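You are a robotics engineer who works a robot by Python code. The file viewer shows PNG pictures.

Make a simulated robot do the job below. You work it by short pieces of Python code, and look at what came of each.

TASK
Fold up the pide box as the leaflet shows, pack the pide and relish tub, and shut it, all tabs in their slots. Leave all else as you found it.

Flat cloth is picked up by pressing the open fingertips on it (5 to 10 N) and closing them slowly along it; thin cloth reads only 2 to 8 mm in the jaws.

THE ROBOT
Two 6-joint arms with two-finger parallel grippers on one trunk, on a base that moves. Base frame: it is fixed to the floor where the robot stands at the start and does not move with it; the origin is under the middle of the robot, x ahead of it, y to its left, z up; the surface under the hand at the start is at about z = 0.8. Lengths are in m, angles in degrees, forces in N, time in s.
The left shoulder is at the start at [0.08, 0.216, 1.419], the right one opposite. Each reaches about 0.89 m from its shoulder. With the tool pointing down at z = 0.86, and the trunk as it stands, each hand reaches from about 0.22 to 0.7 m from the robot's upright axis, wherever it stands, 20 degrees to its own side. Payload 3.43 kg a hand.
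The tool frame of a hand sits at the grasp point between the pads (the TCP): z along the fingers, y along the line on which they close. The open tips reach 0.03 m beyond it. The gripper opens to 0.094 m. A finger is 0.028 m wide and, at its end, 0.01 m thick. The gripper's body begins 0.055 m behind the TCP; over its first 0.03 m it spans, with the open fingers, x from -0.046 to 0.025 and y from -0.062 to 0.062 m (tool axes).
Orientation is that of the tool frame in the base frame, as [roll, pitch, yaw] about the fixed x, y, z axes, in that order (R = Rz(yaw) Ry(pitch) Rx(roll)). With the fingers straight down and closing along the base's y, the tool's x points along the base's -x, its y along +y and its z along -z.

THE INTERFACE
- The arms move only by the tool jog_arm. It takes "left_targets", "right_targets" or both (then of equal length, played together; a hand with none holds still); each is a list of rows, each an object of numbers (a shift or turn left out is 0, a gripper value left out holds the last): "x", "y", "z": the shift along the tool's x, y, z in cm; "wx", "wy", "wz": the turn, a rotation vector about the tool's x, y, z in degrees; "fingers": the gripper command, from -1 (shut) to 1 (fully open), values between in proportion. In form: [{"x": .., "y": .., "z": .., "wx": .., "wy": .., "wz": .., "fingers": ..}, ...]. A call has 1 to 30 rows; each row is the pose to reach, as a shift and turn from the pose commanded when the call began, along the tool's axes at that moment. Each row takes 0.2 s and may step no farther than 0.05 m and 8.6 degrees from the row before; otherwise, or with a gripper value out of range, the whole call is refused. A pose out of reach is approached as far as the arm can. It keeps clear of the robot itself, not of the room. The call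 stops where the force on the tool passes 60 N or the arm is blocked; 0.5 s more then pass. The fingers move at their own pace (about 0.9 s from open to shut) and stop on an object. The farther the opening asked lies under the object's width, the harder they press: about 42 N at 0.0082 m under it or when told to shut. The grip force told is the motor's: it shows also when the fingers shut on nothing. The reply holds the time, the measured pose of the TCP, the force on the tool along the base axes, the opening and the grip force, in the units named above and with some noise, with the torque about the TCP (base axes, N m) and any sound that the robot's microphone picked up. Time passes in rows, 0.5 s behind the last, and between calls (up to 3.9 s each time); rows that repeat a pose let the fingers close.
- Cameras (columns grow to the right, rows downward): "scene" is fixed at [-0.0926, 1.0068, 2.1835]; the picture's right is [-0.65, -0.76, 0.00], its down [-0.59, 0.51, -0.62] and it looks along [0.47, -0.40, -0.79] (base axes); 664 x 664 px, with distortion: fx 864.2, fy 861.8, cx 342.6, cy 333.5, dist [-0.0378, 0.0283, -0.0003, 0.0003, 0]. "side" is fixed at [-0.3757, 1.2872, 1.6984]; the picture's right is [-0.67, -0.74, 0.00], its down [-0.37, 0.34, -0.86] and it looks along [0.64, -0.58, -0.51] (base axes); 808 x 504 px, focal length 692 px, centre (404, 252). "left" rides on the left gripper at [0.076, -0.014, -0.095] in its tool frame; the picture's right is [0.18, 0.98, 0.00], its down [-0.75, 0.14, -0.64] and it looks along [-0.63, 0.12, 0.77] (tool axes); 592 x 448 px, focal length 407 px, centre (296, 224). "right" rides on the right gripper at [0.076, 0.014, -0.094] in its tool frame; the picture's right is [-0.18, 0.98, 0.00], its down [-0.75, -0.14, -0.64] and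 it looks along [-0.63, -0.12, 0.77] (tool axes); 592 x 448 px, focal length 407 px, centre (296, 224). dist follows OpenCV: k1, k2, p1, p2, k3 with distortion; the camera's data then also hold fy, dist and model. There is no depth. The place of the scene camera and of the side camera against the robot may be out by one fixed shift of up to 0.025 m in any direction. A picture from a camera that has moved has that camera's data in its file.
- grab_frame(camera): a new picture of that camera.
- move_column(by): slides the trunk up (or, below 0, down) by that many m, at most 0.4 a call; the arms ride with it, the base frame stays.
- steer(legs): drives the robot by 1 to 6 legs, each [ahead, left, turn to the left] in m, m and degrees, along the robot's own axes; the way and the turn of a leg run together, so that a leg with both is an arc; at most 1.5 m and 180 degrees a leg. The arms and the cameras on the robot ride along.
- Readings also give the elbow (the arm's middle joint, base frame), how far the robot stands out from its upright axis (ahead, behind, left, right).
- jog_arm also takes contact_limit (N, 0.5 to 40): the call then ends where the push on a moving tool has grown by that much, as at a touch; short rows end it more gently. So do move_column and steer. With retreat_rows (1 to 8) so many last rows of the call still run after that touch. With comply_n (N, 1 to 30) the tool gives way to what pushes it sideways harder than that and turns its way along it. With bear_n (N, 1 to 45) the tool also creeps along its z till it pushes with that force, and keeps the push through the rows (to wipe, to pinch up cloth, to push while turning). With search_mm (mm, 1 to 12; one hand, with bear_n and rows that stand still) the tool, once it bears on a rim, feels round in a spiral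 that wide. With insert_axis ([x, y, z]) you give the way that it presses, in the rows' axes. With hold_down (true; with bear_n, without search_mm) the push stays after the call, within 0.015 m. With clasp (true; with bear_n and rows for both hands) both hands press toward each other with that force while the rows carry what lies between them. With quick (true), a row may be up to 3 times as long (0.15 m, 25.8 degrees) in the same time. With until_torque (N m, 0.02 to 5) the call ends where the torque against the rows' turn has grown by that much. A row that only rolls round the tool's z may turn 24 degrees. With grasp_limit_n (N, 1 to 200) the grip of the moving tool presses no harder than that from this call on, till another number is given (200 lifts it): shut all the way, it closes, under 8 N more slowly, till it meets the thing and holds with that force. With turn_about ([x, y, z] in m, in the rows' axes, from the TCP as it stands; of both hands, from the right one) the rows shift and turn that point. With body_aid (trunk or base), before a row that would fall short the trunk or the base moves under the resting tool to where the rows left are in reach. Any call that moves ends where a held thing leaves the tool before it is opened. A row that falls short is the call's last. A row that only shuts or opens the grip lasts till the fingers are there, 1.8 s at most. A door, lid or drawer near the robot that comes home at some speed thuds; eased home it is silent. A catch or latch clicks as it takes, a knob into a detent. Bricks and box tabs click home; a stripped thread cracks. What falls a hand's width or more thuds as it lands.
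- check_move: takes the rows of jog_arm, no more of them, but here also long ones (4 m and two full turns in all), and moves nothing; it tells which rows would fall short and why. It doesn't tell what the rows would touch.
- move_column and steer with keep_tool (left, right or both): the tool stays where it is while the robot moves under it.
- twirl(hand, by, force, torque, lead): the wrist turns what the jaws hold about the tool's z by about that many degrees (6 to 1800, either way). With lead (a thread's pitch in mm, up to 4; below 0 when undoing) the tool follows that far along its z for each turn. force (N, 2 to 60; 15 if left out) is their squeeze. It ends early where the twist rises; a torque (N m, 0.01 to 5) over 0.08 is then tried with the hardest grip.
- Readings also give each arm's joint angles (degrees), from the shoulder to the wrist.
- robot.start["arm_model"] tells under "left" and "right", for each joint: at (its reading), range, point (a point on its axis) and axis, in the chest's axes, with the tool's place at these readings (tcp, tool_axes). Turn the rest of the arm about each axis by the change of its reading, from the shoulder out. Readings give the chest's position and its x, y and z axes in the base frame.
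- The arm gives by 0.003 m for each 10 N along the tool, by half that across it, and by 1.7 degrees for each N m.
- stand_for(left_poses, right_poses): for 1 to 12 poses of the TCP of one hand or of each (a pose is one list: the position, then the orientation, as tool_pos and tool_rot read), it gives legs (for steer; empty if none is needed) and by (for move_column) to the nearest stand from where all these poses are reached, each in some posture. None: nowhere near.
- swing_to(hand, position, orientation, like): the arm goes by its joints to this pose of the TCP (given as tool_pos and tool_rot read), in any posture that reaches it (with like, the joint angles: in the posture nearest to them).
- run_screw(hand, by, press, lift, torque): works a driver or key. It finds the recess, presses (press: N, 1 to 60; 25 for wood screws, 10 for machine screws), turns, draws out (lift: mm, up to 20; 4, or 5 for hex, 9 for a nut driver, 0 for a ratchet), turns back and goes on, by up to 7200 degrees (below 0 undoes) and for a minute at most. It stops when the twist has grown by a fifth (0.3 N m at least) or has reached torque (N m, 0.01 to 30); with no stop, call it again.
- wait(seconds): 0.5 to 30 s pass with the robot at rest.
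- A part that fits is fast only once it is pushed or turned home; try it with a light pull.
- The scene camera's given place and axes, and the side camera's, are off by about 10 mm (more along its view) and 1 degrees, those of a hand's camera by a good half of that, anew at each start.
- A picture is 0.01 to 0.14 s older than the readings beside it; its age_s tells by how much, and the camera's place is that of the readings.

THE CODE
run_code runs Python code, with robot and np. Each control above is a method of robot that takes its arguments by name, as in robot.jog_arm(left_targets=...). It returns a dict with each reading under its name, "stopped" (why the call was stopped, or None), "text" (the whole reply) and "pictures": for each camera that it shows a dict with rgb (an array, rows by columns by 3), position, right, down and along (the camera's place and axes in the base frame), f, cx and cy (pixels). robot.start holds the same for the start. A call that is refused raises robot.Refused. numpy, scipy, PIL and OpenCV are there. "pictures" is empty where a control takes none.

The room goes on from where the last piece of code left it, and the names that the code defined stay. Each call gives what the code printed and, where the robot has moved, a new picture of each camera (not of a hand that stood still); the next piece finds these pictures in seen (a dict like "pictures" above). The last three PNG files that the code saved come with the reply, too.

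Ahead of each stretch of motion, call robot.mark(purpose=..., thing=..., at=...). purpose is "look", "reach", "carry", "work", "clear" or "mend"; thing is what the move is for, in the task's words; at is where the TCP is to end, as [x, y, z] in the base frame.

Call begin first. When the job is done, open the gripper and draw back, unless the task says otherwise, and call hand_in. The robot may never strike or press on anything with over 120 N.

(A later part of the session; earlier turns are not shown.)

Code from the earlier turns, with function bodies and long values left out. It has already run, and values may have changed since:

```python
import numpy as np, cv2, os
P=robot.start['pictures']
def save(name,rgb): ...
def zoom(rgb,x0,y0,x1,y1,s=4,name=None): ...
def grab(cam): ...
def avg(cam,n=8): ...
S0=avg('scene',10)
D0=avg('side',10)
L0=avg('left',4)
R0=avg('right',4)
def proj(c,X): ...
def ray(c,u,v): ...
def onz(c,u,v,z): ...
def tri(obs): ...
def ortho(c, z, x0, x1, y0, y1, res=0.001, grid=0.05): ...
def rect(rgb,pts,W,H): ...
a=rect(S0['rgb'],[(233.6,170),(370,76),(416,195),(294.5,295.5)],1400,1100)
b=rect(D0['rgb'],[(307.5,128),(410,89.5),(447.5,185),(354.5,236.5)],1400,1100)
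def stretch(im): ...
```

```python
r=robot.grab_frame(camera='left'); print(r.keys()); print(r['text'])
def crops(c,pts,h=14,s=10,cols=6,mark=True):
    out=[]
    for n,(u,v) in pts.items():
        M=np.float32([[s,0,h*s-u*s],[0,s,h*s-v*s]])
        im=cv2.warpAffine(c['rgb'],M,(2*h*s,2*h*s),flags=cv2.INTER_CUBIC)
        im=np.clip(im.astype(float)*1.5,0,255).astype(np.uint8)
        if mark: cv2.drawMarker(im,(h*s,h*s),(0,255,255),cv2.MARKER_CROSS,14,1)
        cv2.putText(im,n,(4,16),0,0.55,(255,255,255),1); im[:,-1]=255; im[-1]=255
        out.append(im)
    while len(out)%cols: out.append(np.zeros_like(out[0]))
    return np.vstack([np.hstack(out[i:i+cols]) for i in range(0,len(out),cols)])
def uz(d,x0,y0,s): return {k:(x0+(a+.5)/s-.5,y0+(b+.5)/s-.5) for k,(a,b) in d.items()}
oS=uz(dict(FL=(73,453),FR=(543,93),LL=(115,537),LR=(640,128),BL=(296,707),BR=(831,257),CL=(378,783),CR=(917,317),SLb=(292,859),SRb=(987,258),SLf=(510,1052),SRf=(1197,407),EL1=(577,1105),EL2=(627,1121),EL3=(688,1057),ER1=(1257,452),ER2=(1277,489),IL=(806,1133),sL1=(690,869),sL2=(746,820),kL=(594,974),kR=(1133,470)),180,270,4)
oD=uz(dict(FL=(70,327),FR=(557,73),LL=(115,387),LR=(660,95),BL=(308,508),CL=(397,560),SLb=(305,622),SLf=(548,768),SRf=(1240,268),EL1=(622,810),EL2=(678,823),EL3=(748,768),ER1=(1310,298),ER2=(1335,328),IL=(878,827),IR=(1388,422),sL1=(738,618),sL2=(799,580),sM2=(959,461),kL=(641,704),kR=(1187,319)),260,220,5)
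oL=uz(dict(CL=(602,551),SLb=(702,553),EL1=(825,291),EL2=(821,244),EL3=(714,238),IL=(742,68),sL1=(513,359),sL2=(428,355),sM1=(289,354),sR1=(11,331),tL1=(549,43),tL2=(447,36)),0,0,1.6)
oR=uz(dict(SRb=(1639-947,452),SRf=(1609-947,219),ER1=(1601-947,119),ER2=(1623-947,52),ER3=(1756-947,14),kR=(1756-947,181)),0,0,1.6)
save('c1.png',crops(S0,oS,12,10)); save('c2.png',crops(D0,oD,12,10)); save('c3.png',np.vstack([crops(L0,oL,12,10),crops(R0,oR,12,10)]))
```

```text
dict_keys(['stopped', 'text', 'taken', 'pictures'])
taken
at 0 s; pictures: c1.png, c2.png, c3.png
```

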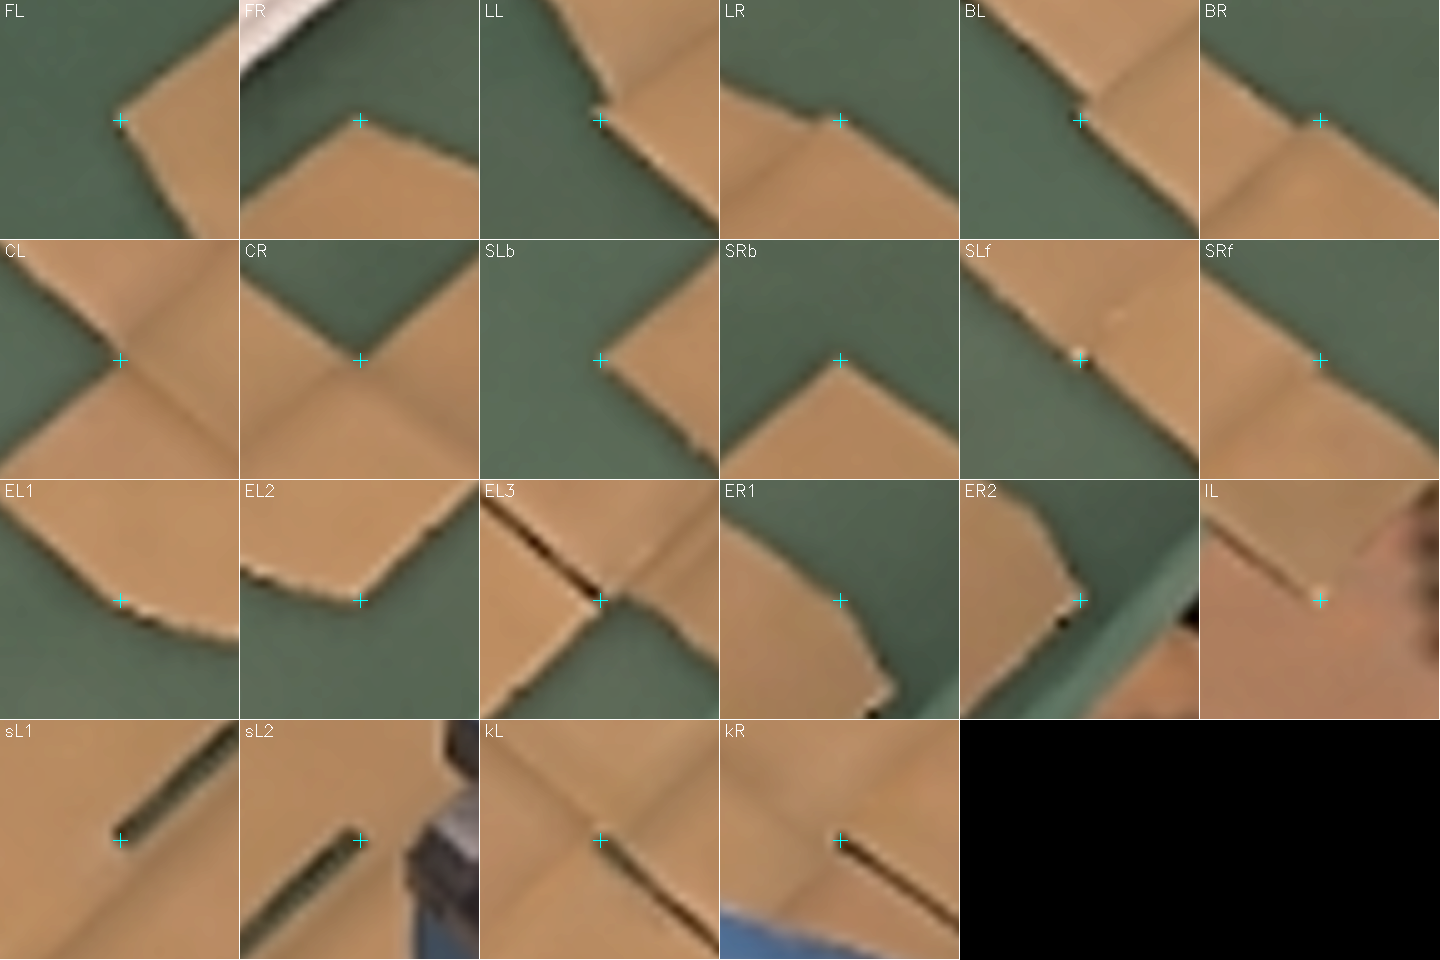

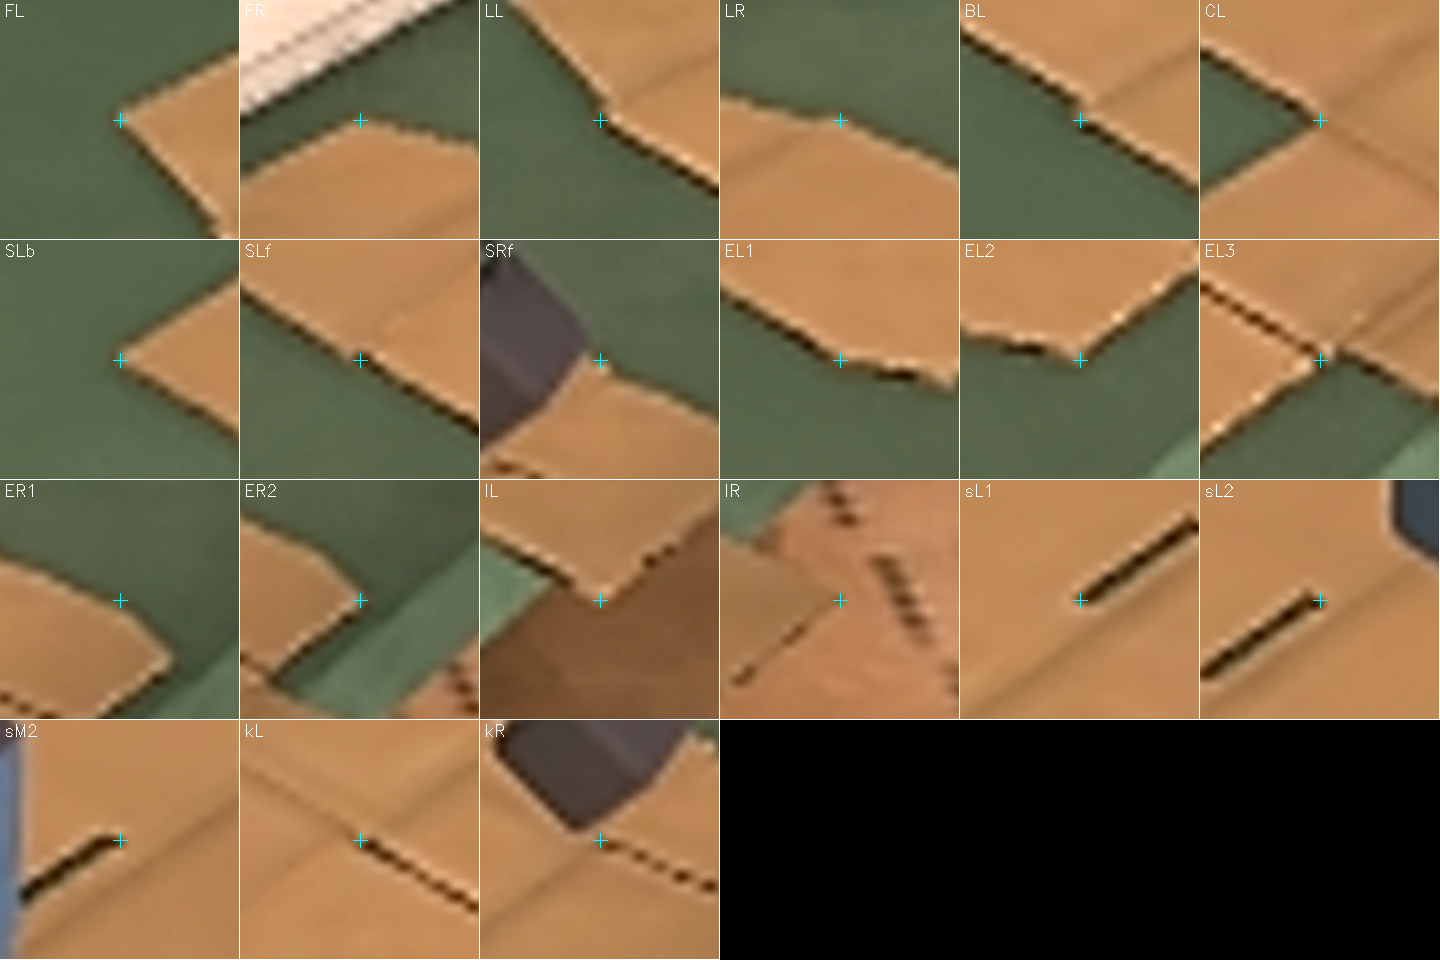

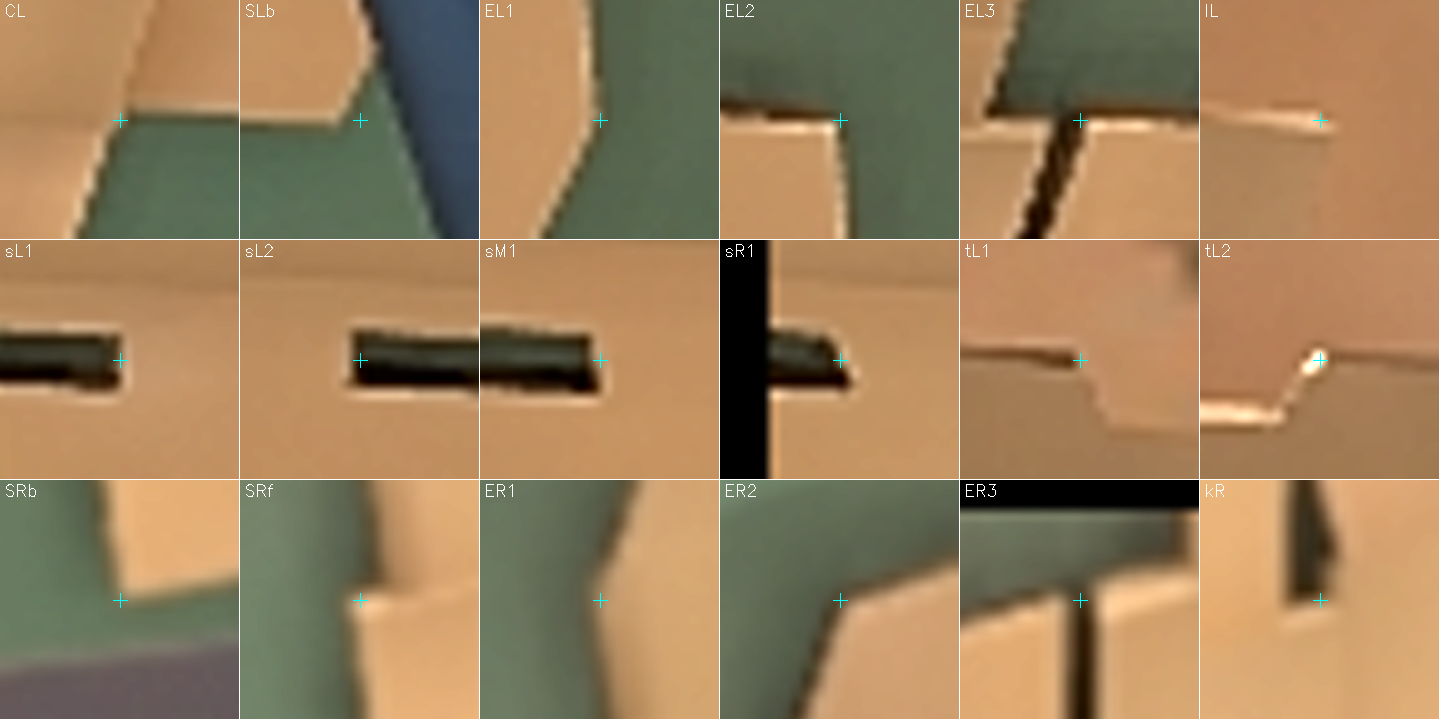

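```python
from scipy.spatial.transform import Rotation as Rot, Slerp
from scipy.optimize import least_squares
def Rm(rpy): return Rot.from_euler('xyz',rpy,degrees=True).as_matrix()
def pose(r,h): return np.array(r[h+'_tool_pos'],float),Rm(r[h+'_tool_rot'])
st=robot.start
def tips(p,R,op=0.094):
    return {f'{"+" if sx>0 else "-"}x{"+" if sy>0 else "-"}y':p+R@np.array([sx*0.014,sy*op/2,0.03]) for sy in(1,-1) for sx in (1,-1)}
tl=tips(*pose(st,'left')); tr=tips(*pose(st,'right'))
f=lambda c,t,pre='':{pre+k:tuple(proj(c,X)[0]) for k,X in t.items()}
save('c1.png',np.vstack([crops(L0,f(L0,tl,'L'),30,6,4),crops(R0,f(R0,tr,'R'),30,6,4)]))
def over(c,pts,x0,y0,x1,y1,s):
    im=zoom(c['rgb'],x0,y0,x1,y1,s); im=np.clip(im*1.5,0,255).astype(np.uint8)
    for k,X in pts.items():
        u,v=proj(c,X)[0]; q=(int(round((u-x0+.5)*s-.5)),int(round((v-y0+.5)*s-.5)))
        cv2.drawMarker(im,q,(0,255,255),cv2.MARKER_CROSS,10,1); cv2.putText(im,k,(q[0]+4,q[1]-4),0,0.4,(255,255,0),1)
    return im
save('c2.png',np.hstack([over(S0,tl,360,440,450,530,9),over(S0,tr,485,290,575,380,9)]))
save('c3.png',np.hstack([over(D0,tl,410,270,500,350,9),over(D0,tr,505,170,595,250,9)]))
print(f(L0,tl)); print(f(R0,tr))
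```

```text
{'+x+y': (np.float64(433.0928729555347), np.float64(157.99897582121156)), '-x+y': (np.float64(404.9945541323933), np.float64(218.87820920194378)), '+x-y': (np.float64(159.03568376258104), np.float64(111.52812988783488)), '-x-y': (np.float64(161.24845979463396), np.float64(182.36534614180385))}
{'+x+y': (np.float64(437.6080297042183), np.float64(105.27121037477548)), '-x+y': (np.float64(434.9764323165747), np.float64(177.36766854804634)), '+x-y': (np.float64(160.7556772827747), np.float64(153.18133607461925)), '-x-y': (np.float64(189.10237356335523), np.float64(214.86737188593605))}
at 0 s; pictures: c1.png, c2.png, c3.png
```

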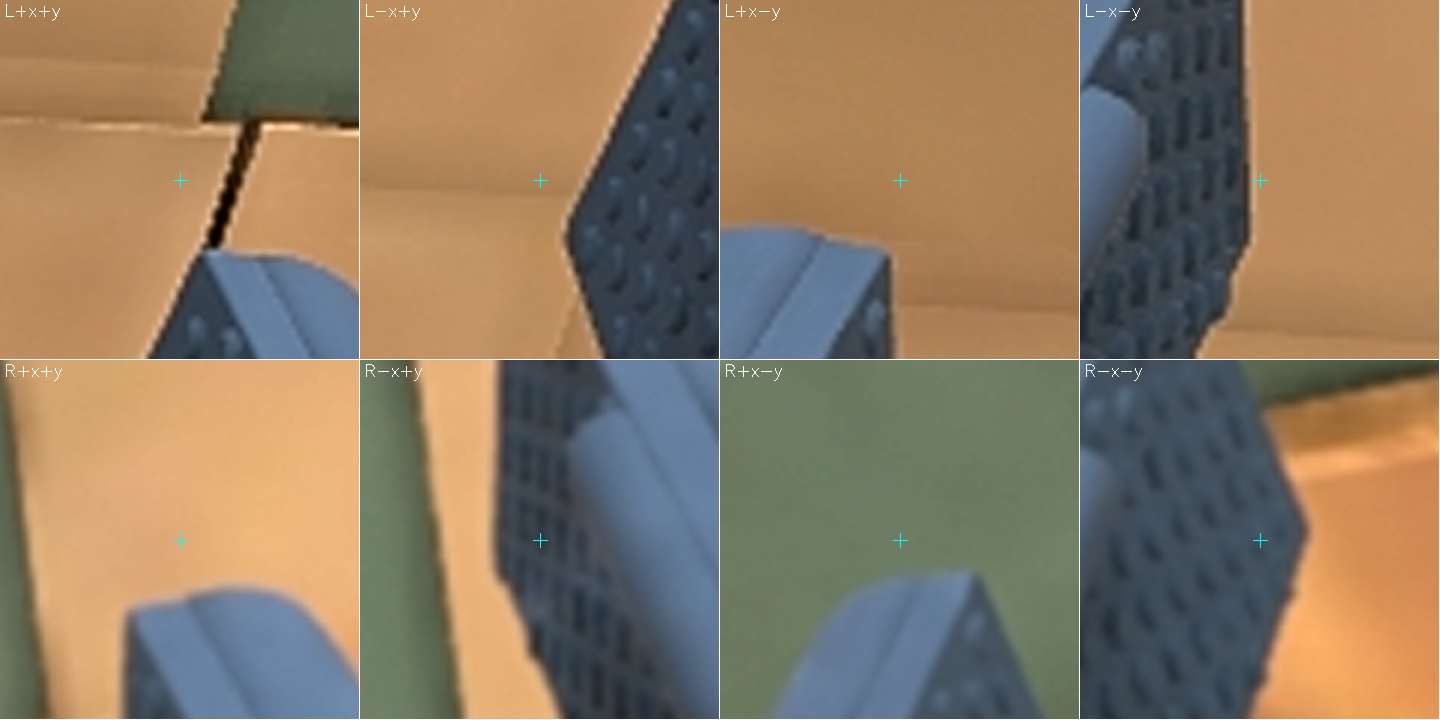

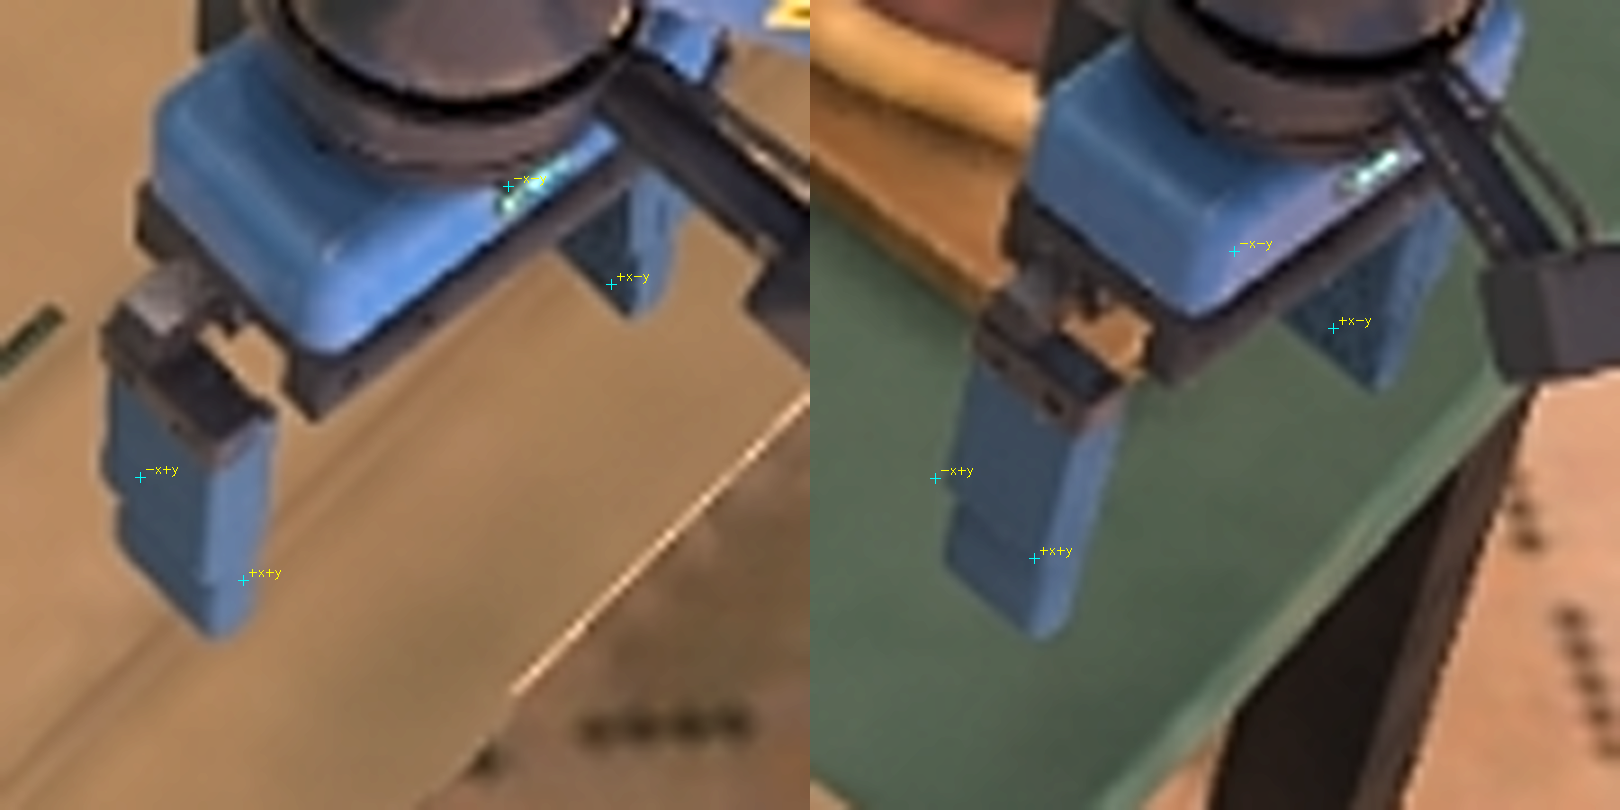

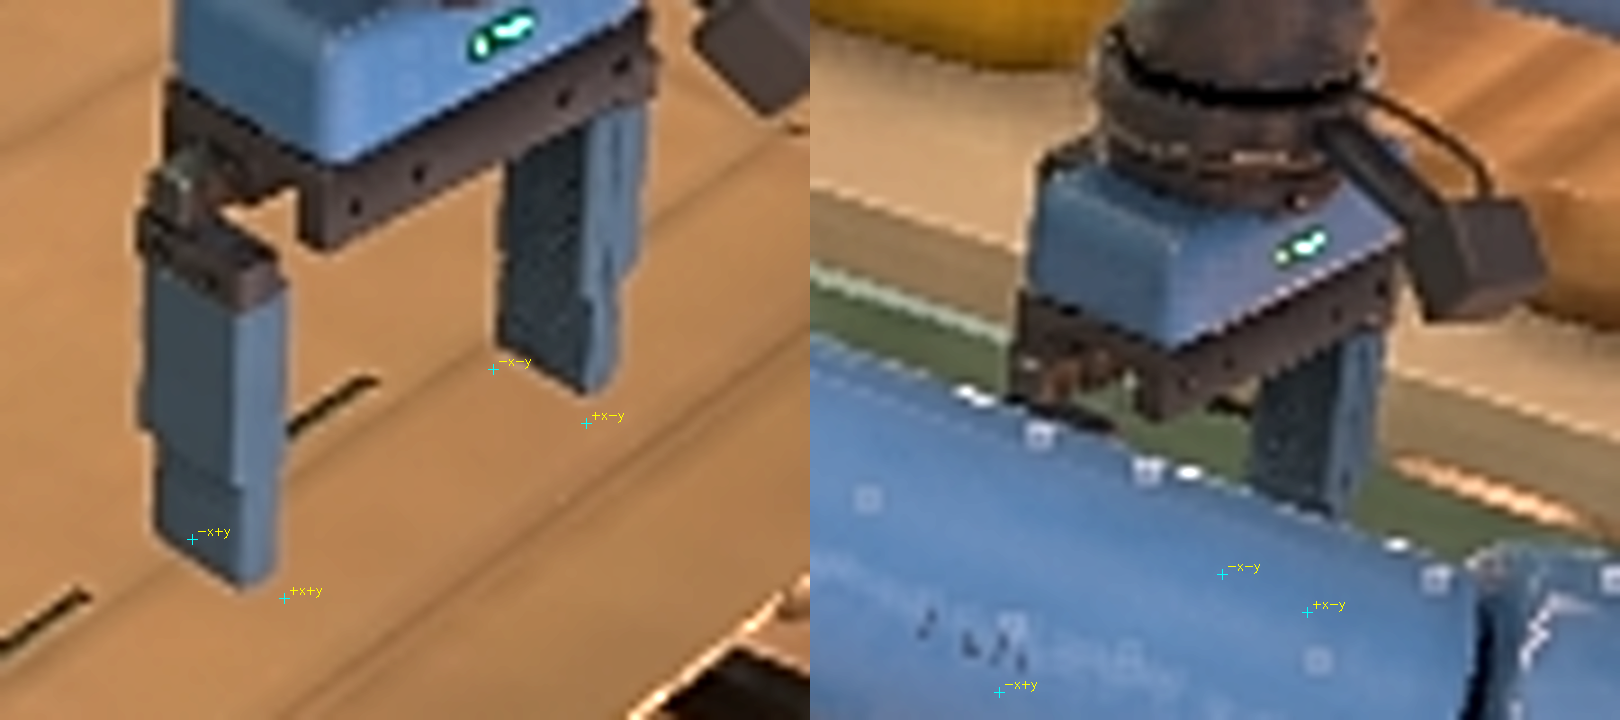

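```python
def camR(c): return np.stack([c['right'],c['down'],c['along']],1)
def orth(M):
    U,_,Vt=np.linalg.svd(M); return U@Vt
# nominal hand-eye from the start
HE={}
for h in('left','right'):
    p,R=pose(st,h); c=P[h]
    HE[h]=(R.T@(c['position']-p), orth(R.T@camR(c))); print(h,HE[h])
def mk(c,pos,Rc):
    d=dict(c); d['position']=pos; d['right'],d['down'],d['along']=Rc[:,0],Rc[:,1],Rc[:,2]; return d
def corr(c,x):  # x: shift (cam axes), rotvec (cam axes)
    Rc=orth(camR(c)); return mk(c,c['position']+Rc@x[:3],Rc@Rot.from_rotvec(x[3:6]).as_matrix())
oL['SLb']=(oL['SLb'][0]-2.0,oL['SLb'][1]+0.3); oL['CL']=(oL['CL'][0]+.5,oL['CL'][1]-.7); oL['IL']=(oL['IL'][0]+1.3,oL['IL'][1]+.7); oL['sL2']=(oL['sL2'][0]-.7,oL['sL2'][1])
oD.pop('SRf',None)
fl=f(L0,tl); fr=f(R0,tr)
tipobs={'left':{k:np.array(fl[k])+np.array(d)/6 for k,d in {'+x+y':(22,70),'-x+y':(26,58),'+x-y':(-10,76),'-x-y':(-10,62)}.items()},
        'right':{k:np.array(fr[k])+np.array(d)/6 for k,d in {'+x+y':(-52,70),'-x+y':(-45,30),'+x-y':(74,30),'-x-y':(49,-10)}.items()}}
q9=lambda x0,y0,a,b:(x0+(a+.5)/9-.5,y0+(b+.5)/9-.5)
fixobs=[('scene',tl['+x-y'],q9(360,440,632,319)),('scene',tr['+x-y'],q9(485,290,1373-810,394)),('side',tl['+x-y'],q9(410,270,587,397)),('side',tl['-x-y'],q9(410,270,497,345))]
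pl,Rl=pose(st,'left'); pr,Rr=pose(st,'right')
out=lambda p,R,sx:p+R@np.array([sx*0.014,0.047+0.009,0.028])
fixobs+=[('scene',out(pl,Rl,1),q9(360,440,212,636)),('scene',out(pl,Rl,-1),q9(360,440,117,540)),('scene',out(pr,Rr,1),q9(485,290,1035-810,636)),('scene',out(pr,Rr,-1),q9(485,290,946-810,560)),('side',out(pl,Rl,1),q9(410,270,243,586)),('side',out(pl,Rl,-1),q9(410,270,153,530))]
# shared (u,|v|) names
sym={'FL':('F',1),'FR':('F',-1),'LL':('L',1),'LR':('L',-1),'BL':('B',1),'BR':('B',-1),'CL':('C',1),'CR':('C',-1),'SLb':('Sb',1),'SRb':('Sb',-1),'SLf':('Sf',1),'SRf':('Sf',-1),'EL1':('E1',1),'ER1':('E1',-1),'EL2':('E2',1),'ER2':('E2',-1),'EL3':('E3',1),'ER3':('E3',-1),'IL':('I',1),'IR':('I',-1),'sL1':('s1',1),'sL2':('s2',1),'sR1':('s2',-1),'sM1':('sm',1),'sM2':('sm',-1),'kL':('k',1),'kR':('k',-1),'tL1':('t1',1),'tL2':('t2',1)}
init=dict(F=(.39,.165),L=(.335,.18),B=(.2,.187),C=(.14,.187),Sb=(.14,.24),Sf=(0,.24),E1=(-.04,.24),E2=(-.06,.23),E3=(-.06,.19),I=(-.12,.18),s1=(.008,.12),s2=(.008,.083),sm=(.012,.02),k=(0,.188),t1=(-.123,.117),t2=(-.123,.086))
names=list(init); flat={'CL','CR','sL1','sL2','sR1','sM1','sM2','kL','kR'}; free=[k for k in sym if k not in flat]
cams=['scene','side','left','right']
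def unpack(x):
    cx={c:x[6*i:6*i+6] for i,c in enumerate(cams)}; b=x[24:28]; uv=dict(zip(names,x[28:28+2*len(names)].reshape(-1,2))); dz=dict(zip(free,x[28+2*len(names):])); return cx,b,uv,dz
def bpt(b,uv,dz,k):
    n,s=sym[k]; u,v=uv[n]; c_,s_=np.cos(b[3]),np.sin(b[3]); return np.array([b[0]+c_*u-s_*v*s,b[1]+s_*u+c_*v*s,b[2]+dz.get(k,0)])
def res(x):
    cx,b,uv,dz=unpack(x); r=[]
    C={'scene':corr(S0,cx['scene']),'side':corr(D0,cx['side']),'left':corr(P['left'],cx['left']),'right':corr(P['right'],cx['right'])}
    for cn,o,sg in(('scene',oS,.5),('side',oD,.6),('left',oL,.8),('right',oR,.8)):
        for k,p in o.items(): r+=list((proj(C[cn],bpt(b,uv,dz,k))[0]-p)/sg)
    for h,t in(('left',tl),('right',tr)):
        for k,p in tipobs[h].items(): r+=list((proj(C[h],t[k])[0]-p)/2.0)
    for cn,X,p in fixobs: r+=list((proj(C[cn],X)[0]-p)/1.0)
    for c in cams:
        s=(0.015,0.015) if c in('scene','side') else (0.005,0.01)
        r+=list(cx[c][:3]/s[0])+list(cx[c][3:]/s[1])
    r+=[d/0.004 for d in dz.values()]; r.append(uv['k'][0]/0.0001)
    return np.array(r)
x0=np.r_[np.zeros(24),.475,.385,.8,.1,np.array([init[n] for n in names]).ravel(),np.zeros(len(free))]
sol=least_squares(res,x0,loss='soft_l1'); cx,b,uv,dz=unpack(sol.x)
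print('rms',np.sqrt(np.mean(res(sol.x)**2))); print({k:np.round(v,4) for k,v in cx.items()}); print(b,np.degrees(b[3]))
print({k:np.round(v,4).tolist() for k,v in uv.items()}); print({k:round(v*1000,1) for k,v in dz.items()})
cov=np.linalg.inv(sol.jac.T@sol.jac); print(np.sqrt(np.diag(cov))[24:28], np.round(np.sqrt(np.diag(cov))[-len(free):]*1000,1))
```

```text
left (array([ 0.0777    , -0.01363522, -0.09442394]), array([[ 1.83093167e-01, -7.54438939e-01, -6.30316412e-01],
       [ 9.83095086e-01,  1.41141242e-01,  1.16632761e-01],
       [ 9.71344317e-04, -6.41015629e-01,  7.67527211e-01]]))
right (array([ 0.07626447,  0.0126    , -0.09416704]), array([[-1.85865686e-01, -7.51897773e-01, -6.32537498e-01],
       [ 9.82575111e-01, -1.42434570e-01, -1.19409144e-01],
       [-3.11737411e-04, -6.43709665e-01,  7.65269737e-01]]))
rms 0.4456071770880423
{'scene': array([ 0.0056,  0.0082, -0.0083,  0.0103, -0.0088, -0.014 ]), 'side': array([ 0.0048,  0.0016,  0.0157, -0.0038, -0.0027, -0.0037]), 'left': array([-0.0002, -0.0037,  0.0023,  0.0039, -0.002 , -0.0003]), 'right': array([ 0.0005, -0.0003, -0.0109, -0.0004, -0.0066, -0.0078])}
[0.47151691 0.38726391 0.80106248 0.11164149] 6.3965862227560315
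{'F': [0.3825, 0.1639], 'L': [0.3284, 0.1828], 'B': [0.1962, 0.1865], 'C': [0.1393, 0.1875], 'Sb': [0.1383, 0.2416], 'Sf': [0.0006, 0.2409], 'E1': [-0.0383, 0.2391], 'E2': [-0.0579, 0.2295], 'E3': [-0.0575, 0.1892], 'I': [-0.1163, 0.1805], 's1': [0.0053, 0.1217], 's2': [0.005, 0.0852], 'sm': [0.0087, 0.0273], 'k': [0.0, 0.1883], 't1': [-0.1194, 0.119], 't2': [-0.1191, 0.0881]}
{'FL': np.float64(0.3), 'FR': np.float64(-0.2), 'LL': np.float64(1.3), 'LR': np.float64(-1.2), 'BL': np.float64(-0.2), 'BR': np.float64(-0.1), 'SLb': np.float64(0.3), 'SRb': np.float64(-0.7), 'SLf': np.float64(0.0), 'SRf': np.float64(-0.2), 'EL1': np.float64(0.3), 'ER1': np.float64(0.1), 'EL2': np.float64(-0.6), 'ER2': np.float64(-1.3), 'EL3': np.float64(-0.3), 'ER3': np.float64(-0.2), 'IL': np.float64(-0.7), 'IR': np.float64(-1.7), 'tL1': np.float64(-0.0), 'tL2': np.float64(0.0)}
[0.00096688 0.00073266 0.00116243 0.0024134 ] [1.9 1.9 1.9 1.8 1.7 1.9 1.1 1.5 1.5 1.4 1.  1.4 1.1 1.3 1.1 1.6 1.4 1.9
 4.  4. ]
at 0 s; pictures: none, as the robot has not moved
```

```python
CX=dict(cx)
for h in('left','right'):
    p,R=pose(st,h); c=corr(P[h],CX[h]); HE[h+'_c']=(R.T@(c['position']-p),R.T@camR(c))
def cal(c,name):
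    return corr(c,CX[name])
Sc,Dc,Lc,Rc_=cal(S0,'scene'),cal(D0,'side'),dict(cal(P['left'],'left'),rgb=L0['rgb']),dict(cal(P['right'],'right'),rgb=R0['rgb'])
class Fr:
    def __init__(s,x,y,z,a): s.o=np.array([x,y,z]); s.a=a; s.R=Rot.from_euler('z',a).as_matrix()
    def w(s,q): return s.o+np.array(q,float)@s.R.T
    def b(s,X): return (np.array(X,float)-s.o)@s.R
B=Fr(b[0],b[1],0.7995,b[3])
def orthob(c,z,u0,u1,v0,v1,res=0.001,grid=0.05,F=None,gain=1.4):
    F=F or B
    us=np.arange(u1,u0,-res); vs=np.arange(v1,v0,-res); UU,VV=np.meshgrid(us,vs,indexing='ij')
    m=proj(c,F.w(np.stack([UU.ravel(),VV.ravel(),np.full(UU.size,z)],-1))).reshape(UU.shape+(2,)).astype(np.float32)
    im=np.clip(cv2.remap(c['rgb'],m[...,0],m[...,1],cv2.INTER_CUBIC)*gain,0,255).astype(np.uint8)
    for x in np.arange(np.ceil(u0/grid)*grid,u1,grid):
        r=int(round((u1-x)/res)); cv2.putText(im,'%.2f'%x,(2,r+4),0,0.4,(255,255,0),1)
        for y in np.arange(np.ceil(v0/grid)*grid,v1,grid): cv2.circle(im,(int(round((v1-y)/res)),r),1,(0,255,255),-1)
    for y in np.arange(np.ceil(v0/grid)*grid,v1,grid): cv2.putText(im,'%.2f'%y,(int(round((v1-y)/res))-14,14),0,0.4,(255,255,0),1)
    return im
save('o1.png',orthob(Sc,0.0015,-0.2,0.62,-0.62,0.35,0.0008))
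z4=lambda a,b_:(180+(a+.5)/4-.5,270+(b_+.5)/4-.5); z5=lambda a,b_:(260+(a+.5)/5-.5,220+(b_+.5)/5-.5)
X,e=tri([(Sc,*z4(198,206)),(Dc,*z5(206,135))]); print('tub top',X,B.b(X),e)
for n,(u,v) in dict(leg1=(543,450),leg2=(590,439)).items(): X=onz(Dc,u,v,0); print(n,X,B.b(X))
print('leg scene',onz(Sc,511,482,0),B.b(onz(Sc,511,482,0)))
print('edge',[np.round(B.b(onz(Sc,u,v,0.7995)),3) for u,v in[(258,660),(358,546),(497,402),(590,298)]])
zoom(D0['rgb'],430,0,808,504,2.5,'z2.png'); zoom(S0['rgb'],390,200,664,664,2.5,'z1.png')
```

```text
tub top [0.90771683 0.46271223 0.82252627] [0.44189006 0.02638171 0.02302627] [array([-0.1, -0. ]), array([0.1, 0. ])]
leg1 [ 0.51380177 -0.13529502  0.        ] [-0.01619653 -0.52401671 -0.7995    ]
leg2 [ 0.44006084 -0.28861865  0.        ] [-0.10656013 -0.66817038 -0.7995    ]
leg scene [ 0.51312047 -0.13963318  0.        ] [-0.0173569  -0.52825196 -0.7995    ]
edge [array([-0.099,  0.449,  0.   ]), array([-0.08 ,  0.198,  0.   ]), array([-0.07 , -0.208,  0.   ]), array([-0.05, -0.56,  0.  ])]
at 0 s; pictures: o1.png, z2.png, z1.png
```

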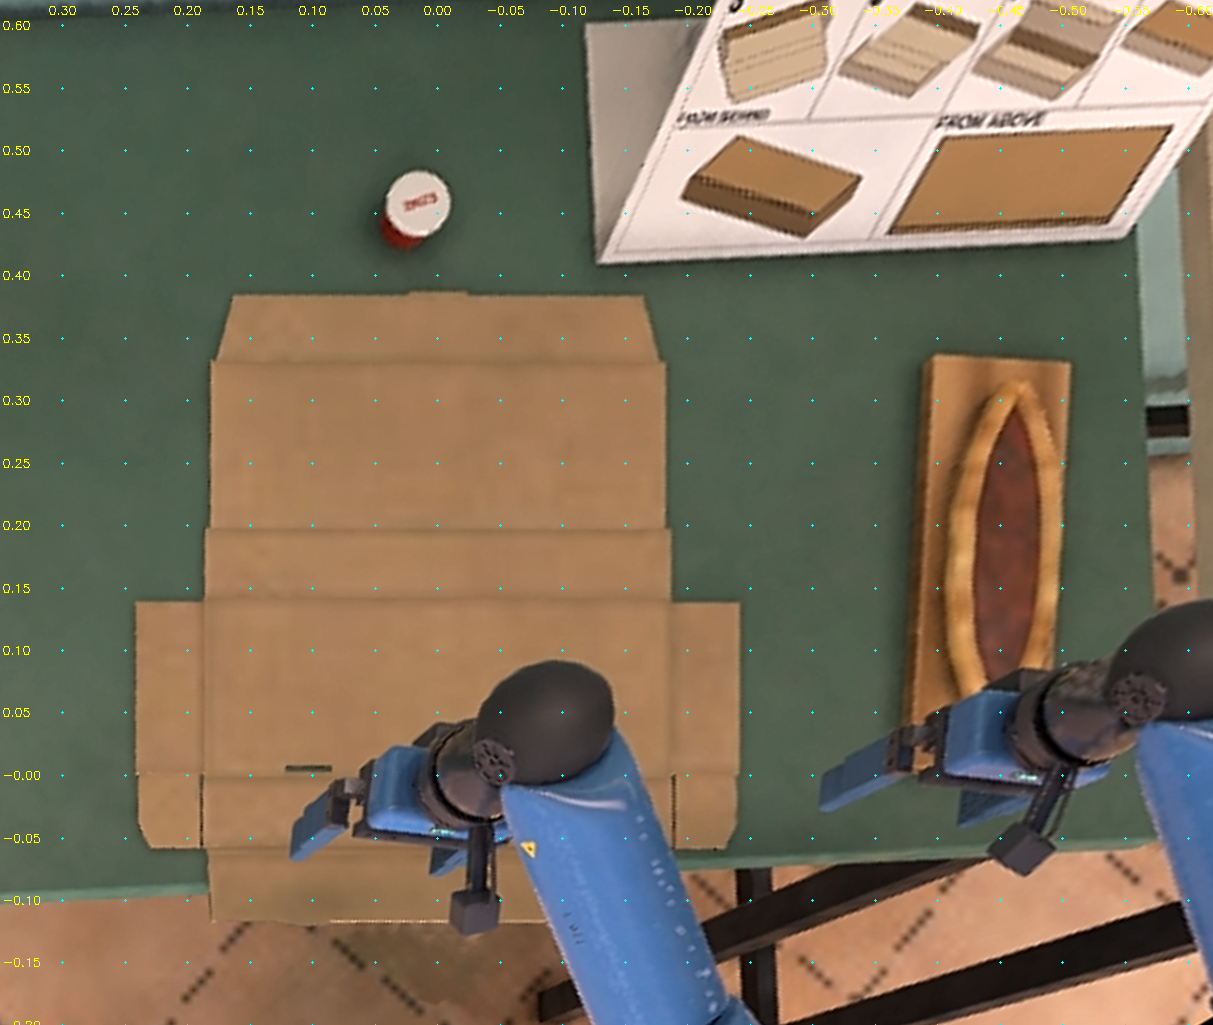

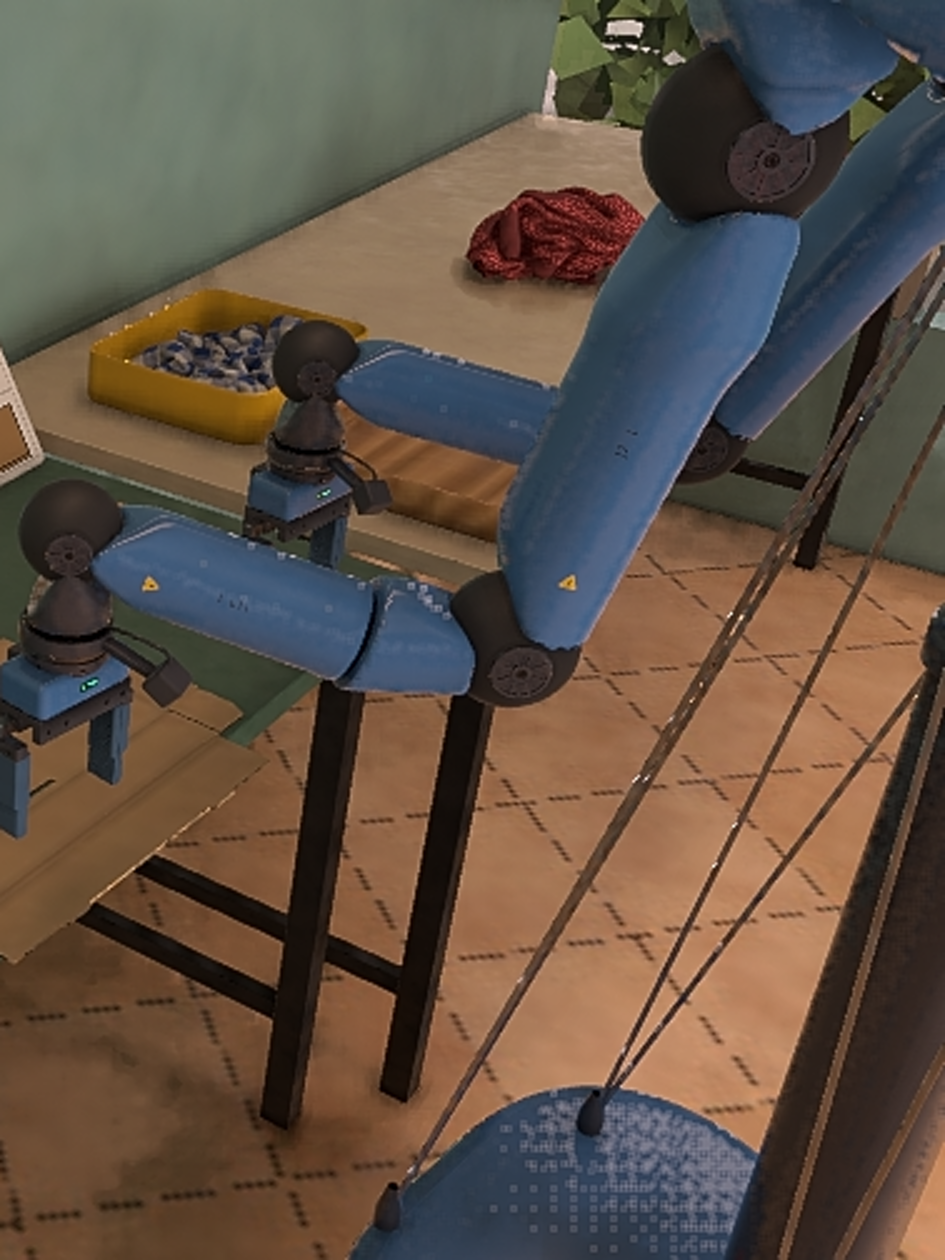

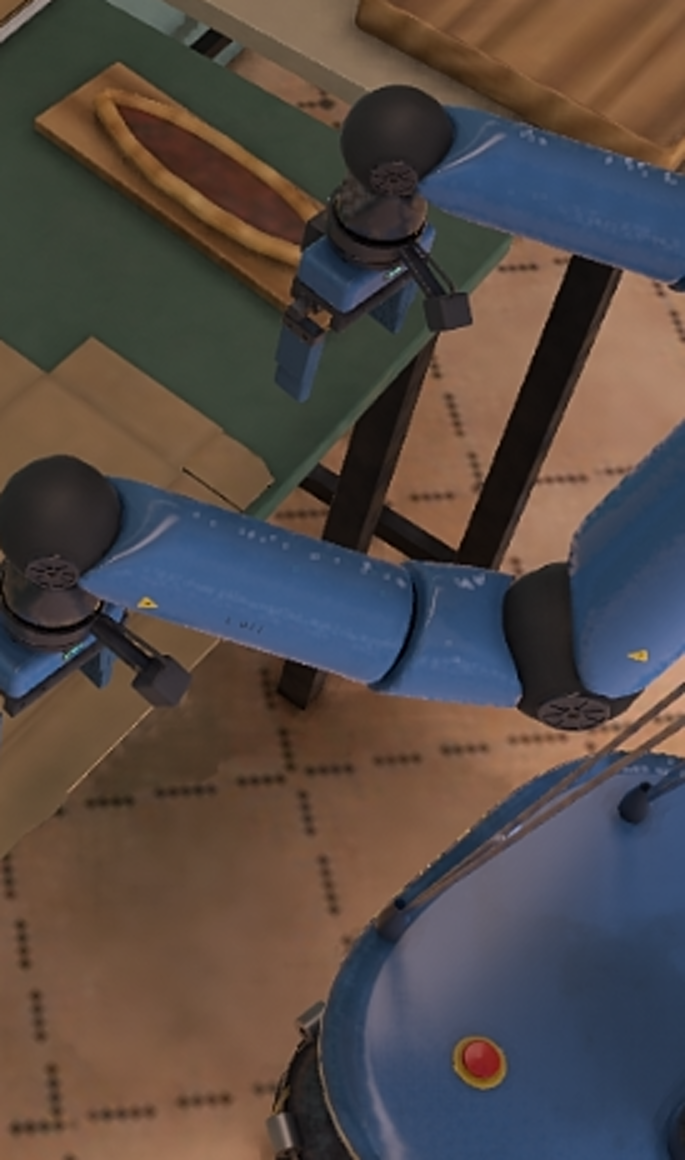

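```python
print('stay foot',tri([(Dc,585,480),(Sc,549,566)]))
# plane of the front stay: intersect the side ray with the robot's mid plane y=0
for u,v in[(585,480),(685,312),(760,175)]:
    d=ray(Dc,u,v); print(np.round(Dc['position']+d*(0-Dc['position'][1])/d[1],3))
AM=st['arm_model']; JI=[0,1,3,4,5,6]
def fk(h,q):
    m=AM[h]; R=np.eye(3); t=np.zeros(3); pts=[]
    for j in range(7):
        p=np.array(m['point'][j]); pts.append(R@p+t)
        if j==2: continue
        a=np.array(m['axis'][j]); Rj=Rot.from_rotvec(a/np.linalg.norm(a)*np.radians(q[j]-m['at'][j])).as_matrix()
        t=t+R@(p-Rj@p); R=R@Rj
    return R@np.array(m['tcp'])+t, R@np.array(m['tool_axes']).T, pts
def ik(h,p,R,q0,chest):
    cp,cR=chest; pt=cR.T@(p-cp); Rt=cR.T@R; rg=np.array(AM[h]['range'])[JI]
    def full(x): q=np.zeros(7); q[JI]=x; return q
    def e(x):
        a,Rr,_=fk(h,full(x)); return np.r_[(a-pt)*1000,np.degrees(Rot.from_matrix(Rr@Rt.T).as_rotvec())*3]
    s=least_squares(e,np.clip(np.array(q0)[JI],rg[:,0]+.01,rg[:,1]-.01),bounds=(rg[:,0],rg[:,1]),max_nfev=40)
    return full(s.x),np.linalg.norm(s.fun)
DOWN=np.diag([-1.,1,-1])
def ori(yaw=0,lean_u=0,lean_v=0,F=None):
    # fingers down, yawed about the vertical; lean_u: tips swing toward +u, lean_v: tips swing toward +v
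    F=F or B
    return F.R@Rot.from_euler('y',-lean_u,degrees=True).as_matrix()@Rot.from_euler('x',lean_v,degrees=True).as_matrix()@Rot.from_euler('z',yaw,degrees=True).as_matrix()@DOWN
def attip(q,R,off=(0,0,0.03),F=None): return (F or B).w(q)-R@np.array(off)
tests=[('left','sideL',(0.07,0.195,0),ori()),('right','hold',(0.07,-0.02,0),ori()),('left','earL',(-0.04,0.2,0.03),ori()),('left','earL2',(0.02,0.14,0.03),ori(-90)),
('left','front0',(-0.095,0.03,-0.02),ori(-90,45)),('left','front1',(-0.065,0.03,0.06),ori(-90,35)),('left','front2',(0.0,0.03,0.10),ori(-90,10)),('left','pinch',(0.0,0.1,0.02),ori(-90)),('left','pinch2',(0.0,-0.1,0.02),ori(-90)),('right','hold2',(0.11,-0.12,0),ori(90)),('right','pinch',(0.0,-0.1,0.02),ori(90)),
('left','flap',(0.34,0.09,0),ori(-90)),('right','holdlid',(0.29,-0.1,0),ori(90)),('left','tub',(0.442,0.026,0),ori(0,20)),('right','pide',(0.16,-0.44,0.02),ori(0)),('right','pide2',(0.075,-0.03,0.005),ori(90))]
for d,hz in[(0.40,1.417),(0.33,1.36),(0.28,1.33)]:
    ch=(np.r_[B.w((-d,0,0))[:2],hz],B.R); print('--',d,hz)
    for h,n,q,R in tests:
        q0=[0,20,0,80,0,-100,0]; qq,e=ik(h,attip(q,R),R,q0,ch); el=B.b(ch[0]+ch[1]@fk(h,qq)[2][3])
        print(f'{h:5s} {n:8s} err {e:5.1f}',np.round(qq[JI]),'elbow',np.round(el,2))
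```

```text
stay foot (array([0.22252314, 0.11178726, 0.29607788]), [array([1. , 0.1]), array([-1. , -0.2])])
[0.282 0.    0.16 ]
[ 0.129 -0.     0.815]
[0.058 0.    1.162]
-- 0.4 1.417
left  sideL    err   0.0 [ -3.   6.  86.   0. -92.   3.] elbow [-0.25  0.21  0.26]
right hold     err   0.0 [-27.  13.  76.  -0. -90.  27.] elbow [-0.21 -0.16  0.27]
left  earL     err   0.0 [ -3. -12. 110.   0. -98.   3.] elbow [-0.36  0.22  0.26]
left  earL2    err   0.0 [-13.  -1. 100.   0. -99. -77.] elbow [-0.29  0.21  0.25]
left  front0   err   0.0 [-72. -22.  96. -47. -67.  -1.] elbow [-0.35  0.31  0.27]
left  front1   err   0.0 [-57. -21. 116. -30. -75. -30.] elbow [-0.37  0.3   0.27]
left  front2   err   0.0 [ -34.   -2.  112.   -6. -102.  -58.] elbow [-0.3   0.2   0.25]
left  pinch    err   0.0 [-20.  -3.  99.   0. -97. -70.] elbow [-0.3   0.21  0.25]
left  pinch2   err   0.0 [-45.  15.  77.   0. -93. -45.] elbow [-0.23  0.12  0.28]
right hold2    err   0.0 [-13.  14.  75.  -0. -89. -77.] elbow [-0.2  -0.19  0.27]
right pinch    err   0.0 [-20.  -3.  99.  -0. -97. -70.] elbow [-0.3  -0.21  0.25]
left  flap     err  65.2 [-11.  52.  12.   0. -51. -79.] elbow [-0.02  0.16  0.42]
right holdlid  err  32.8 [-11.  51.  12.  -0. -56. -79.] elbow [-0.02 -0.16  0.42]
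left  tub      err 108.4 [-15.  52.  12.  -6. -30.  19.] elbow [-0.02  0.14  0.42]
right pide     err   0.0 [ 25.  31.  53.  -0. -84. -25.] elbow [-0.12 -0.31  0.33]
right pide2    err   0.0 [-25.  13.  77.  -0. -91. -65.] elbow [-0.21 -0.17  0.27]
-- 0.33 1.36
left  sideL    err   0.0 [  -4.   -5.  109.    0. -104.    4.] elbow [-0.25  0.22  0.2 ]
right hold     err   0.0 [ -31.    3.  100.    0. -103.   31.] elbow [-0.2  -0.19  0.2 ]
left  earL     err   0.0 [  -4.  -22.  129.    0. -106.    4.] elbow [-0.35  0.22  0.21]
left  earL2    err   0.0 [ -16.  -11.  120.    0. -109.  -74.] elbow [-0.28  0.22  0.2 ]
left  front0   err   0.0 [-93. -26. 109. -45. -88.   7.] elbow [-0.24  0.34  0.22]
left  front1   err   0.0 [-75. -26. 129. -34. -92. -20.] elbow [-0.28  0.34  0.22]
left  front2   err   0.0 [ -42.   -7.  129.   -7. -114.  -52.] elbow [-0.26  0.22  0.2 ]
left  pinch    err   0.0 [ -25.  -12.  119.    0. -107.  -65.] elbow [-0.29  0.23  0.2 ]
left  pinch2   err   0.0 [ -52.    8.   97.    0. -105.  -38.] elbow [-0.2   0.15  0.21]
right hold2    err   0.0 [ -15.    3.  100.   -0. -103.  -75.] elbow [-0.2 -0.2  0.2]
right pinch    err   0.0 [ -25.  -12.  119.   -0. -107.  -65.] elbow [-0.29 -0.23  0.2 ]
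left  flap     err   1.2 [-12.  56.  12.   0. -68. -78.] elbow [0.06 0.15 0.39]
right holdlid  err   0.0 [-12.  35.  53.  -0. -88. -78.] elbow [-0.02 -0.17  0.28]
left  tub      err  32.8 [-17.  55.  12.  -7. -42.  21.] elbow [0.05 0.12 0.38]
right pide     err   0.0 [  29.   18.   83.   -0. -101.  -29.] elbow [-0.12 -0.29  0.23]
right pide2    err   0.0 [ -30.    3.  100.    0. -104.  -60.] elbow [-0.2  -0.19  0.2 ]
-- 0.28 1.33
left  sideL    err   0.0 [  -4.  -12.  121.    0. -109.    4.] elbow [-0.24  0.22  0.17]
right hold     err   0.0 [ -36.   -2.  111.    0. -109.   36.] elbow [-0.18 -0.2   0.17]
left  earL     err   0.0 [  -6.  -30.  139.    0. -108.    6.] elbow [-0.35  0.23  0.2 ]
left  earL2    err   0.0 [ -19.  -17.  131.    0. -113.  -71.] elbow [-0.27  0.24  0.17]
left  front0   err   3.0 [-107.  -25.  115.  -43. -102.   13.] elbow [-0.16  0.33  0.19]
left  front1   err   0.0 [ -90.  -26.  134.  -36. -105.  -11.] elbow [-0.2   0.34  0.19]
left  front2   err  12.3 [ -49.  -14.  139.   -9. -115.  -45.] elbow [-0.23  0.25  0.17]
left  pinch    err   0.0 [ -30.  -18.  129.    0. -111.  -60.] elbow [-0.27  0.25  0.17]
left  pinch2   err   0.0 [ -58.    4.  107.    0. -112.  -32.] elbow [-0.17  0.16  0.17]
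right hold2    err   0.0 [ -17.   -4.  113.   -0. -109.  -73.] elbow [-0.19 -0.21  0.17]
right pinch    err   0.0 [ -30.  -18.  129.    0. -111.  -60.] elbow [-0.27 -0.25  0.17]
left  flap     err   0.0 [-13.  34.  59.   0. -93. -77.] elbow [0.03 0.16 0.25]
right holdlid  err   0.0 [ -13.   25.   75.   -0. -100.  -77.] elbow [-0.02 -0.17  0.22]
left  tub      err   0.0 [-19.  45.  37.  -7. -63.  21.] elbow [0.07 0.12 0.3 ]
right pide     err   0.0 [  32.   12.   97.   -0. -109.  -32.] elbow [-0.1  -0.28  0.18]
right pide2    err   0.0 [ -34.   -3.  112.    0. -110.  -56.] elbow [-0.18 -0.2   0.17]
at 0 s; pictures: none, as the robot has not moved
```

```python
fs=[grab('left') for _ in range(6)]
print(np.array([np.r_[c['position'],c['along']] for c in fs])); print(P['left']['position'])
print([a for a in dir(robot) if not a.startswith('_')])
import inspect
for n in('jog_arm','steer','wait','mark'):
    try: print(n,inspect.signature(getattr(robot,n)))
    except Exception as e: print(n,e)
```

```text
[[ 0.2937  0.461   1.0177  0.6303  0.118  -0.7673]
 [ 0.2937  0.461   1.0177  0.6303  0.118  -0.7673]
 [ 0.2937  0.461   1.0177  0.6303  0.118  -0.7673]
 [ 0.2937  0.461   1.0177  0.6303  0.118  -0.7673]
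 [ 0.2937  0.461   1.0177  0.6303  0.118  -0.7673]
 [ 0.2937  0.461   1.0177  0.6303  0.118  -0.7673]]
[0.2937 0.461  1.0177]
['Refused', 'start']
jog_arm (**given)
steer (**given)
wait (**given)
mark (**given)
at 0 s; pictures: none, as the robot has not moved
```

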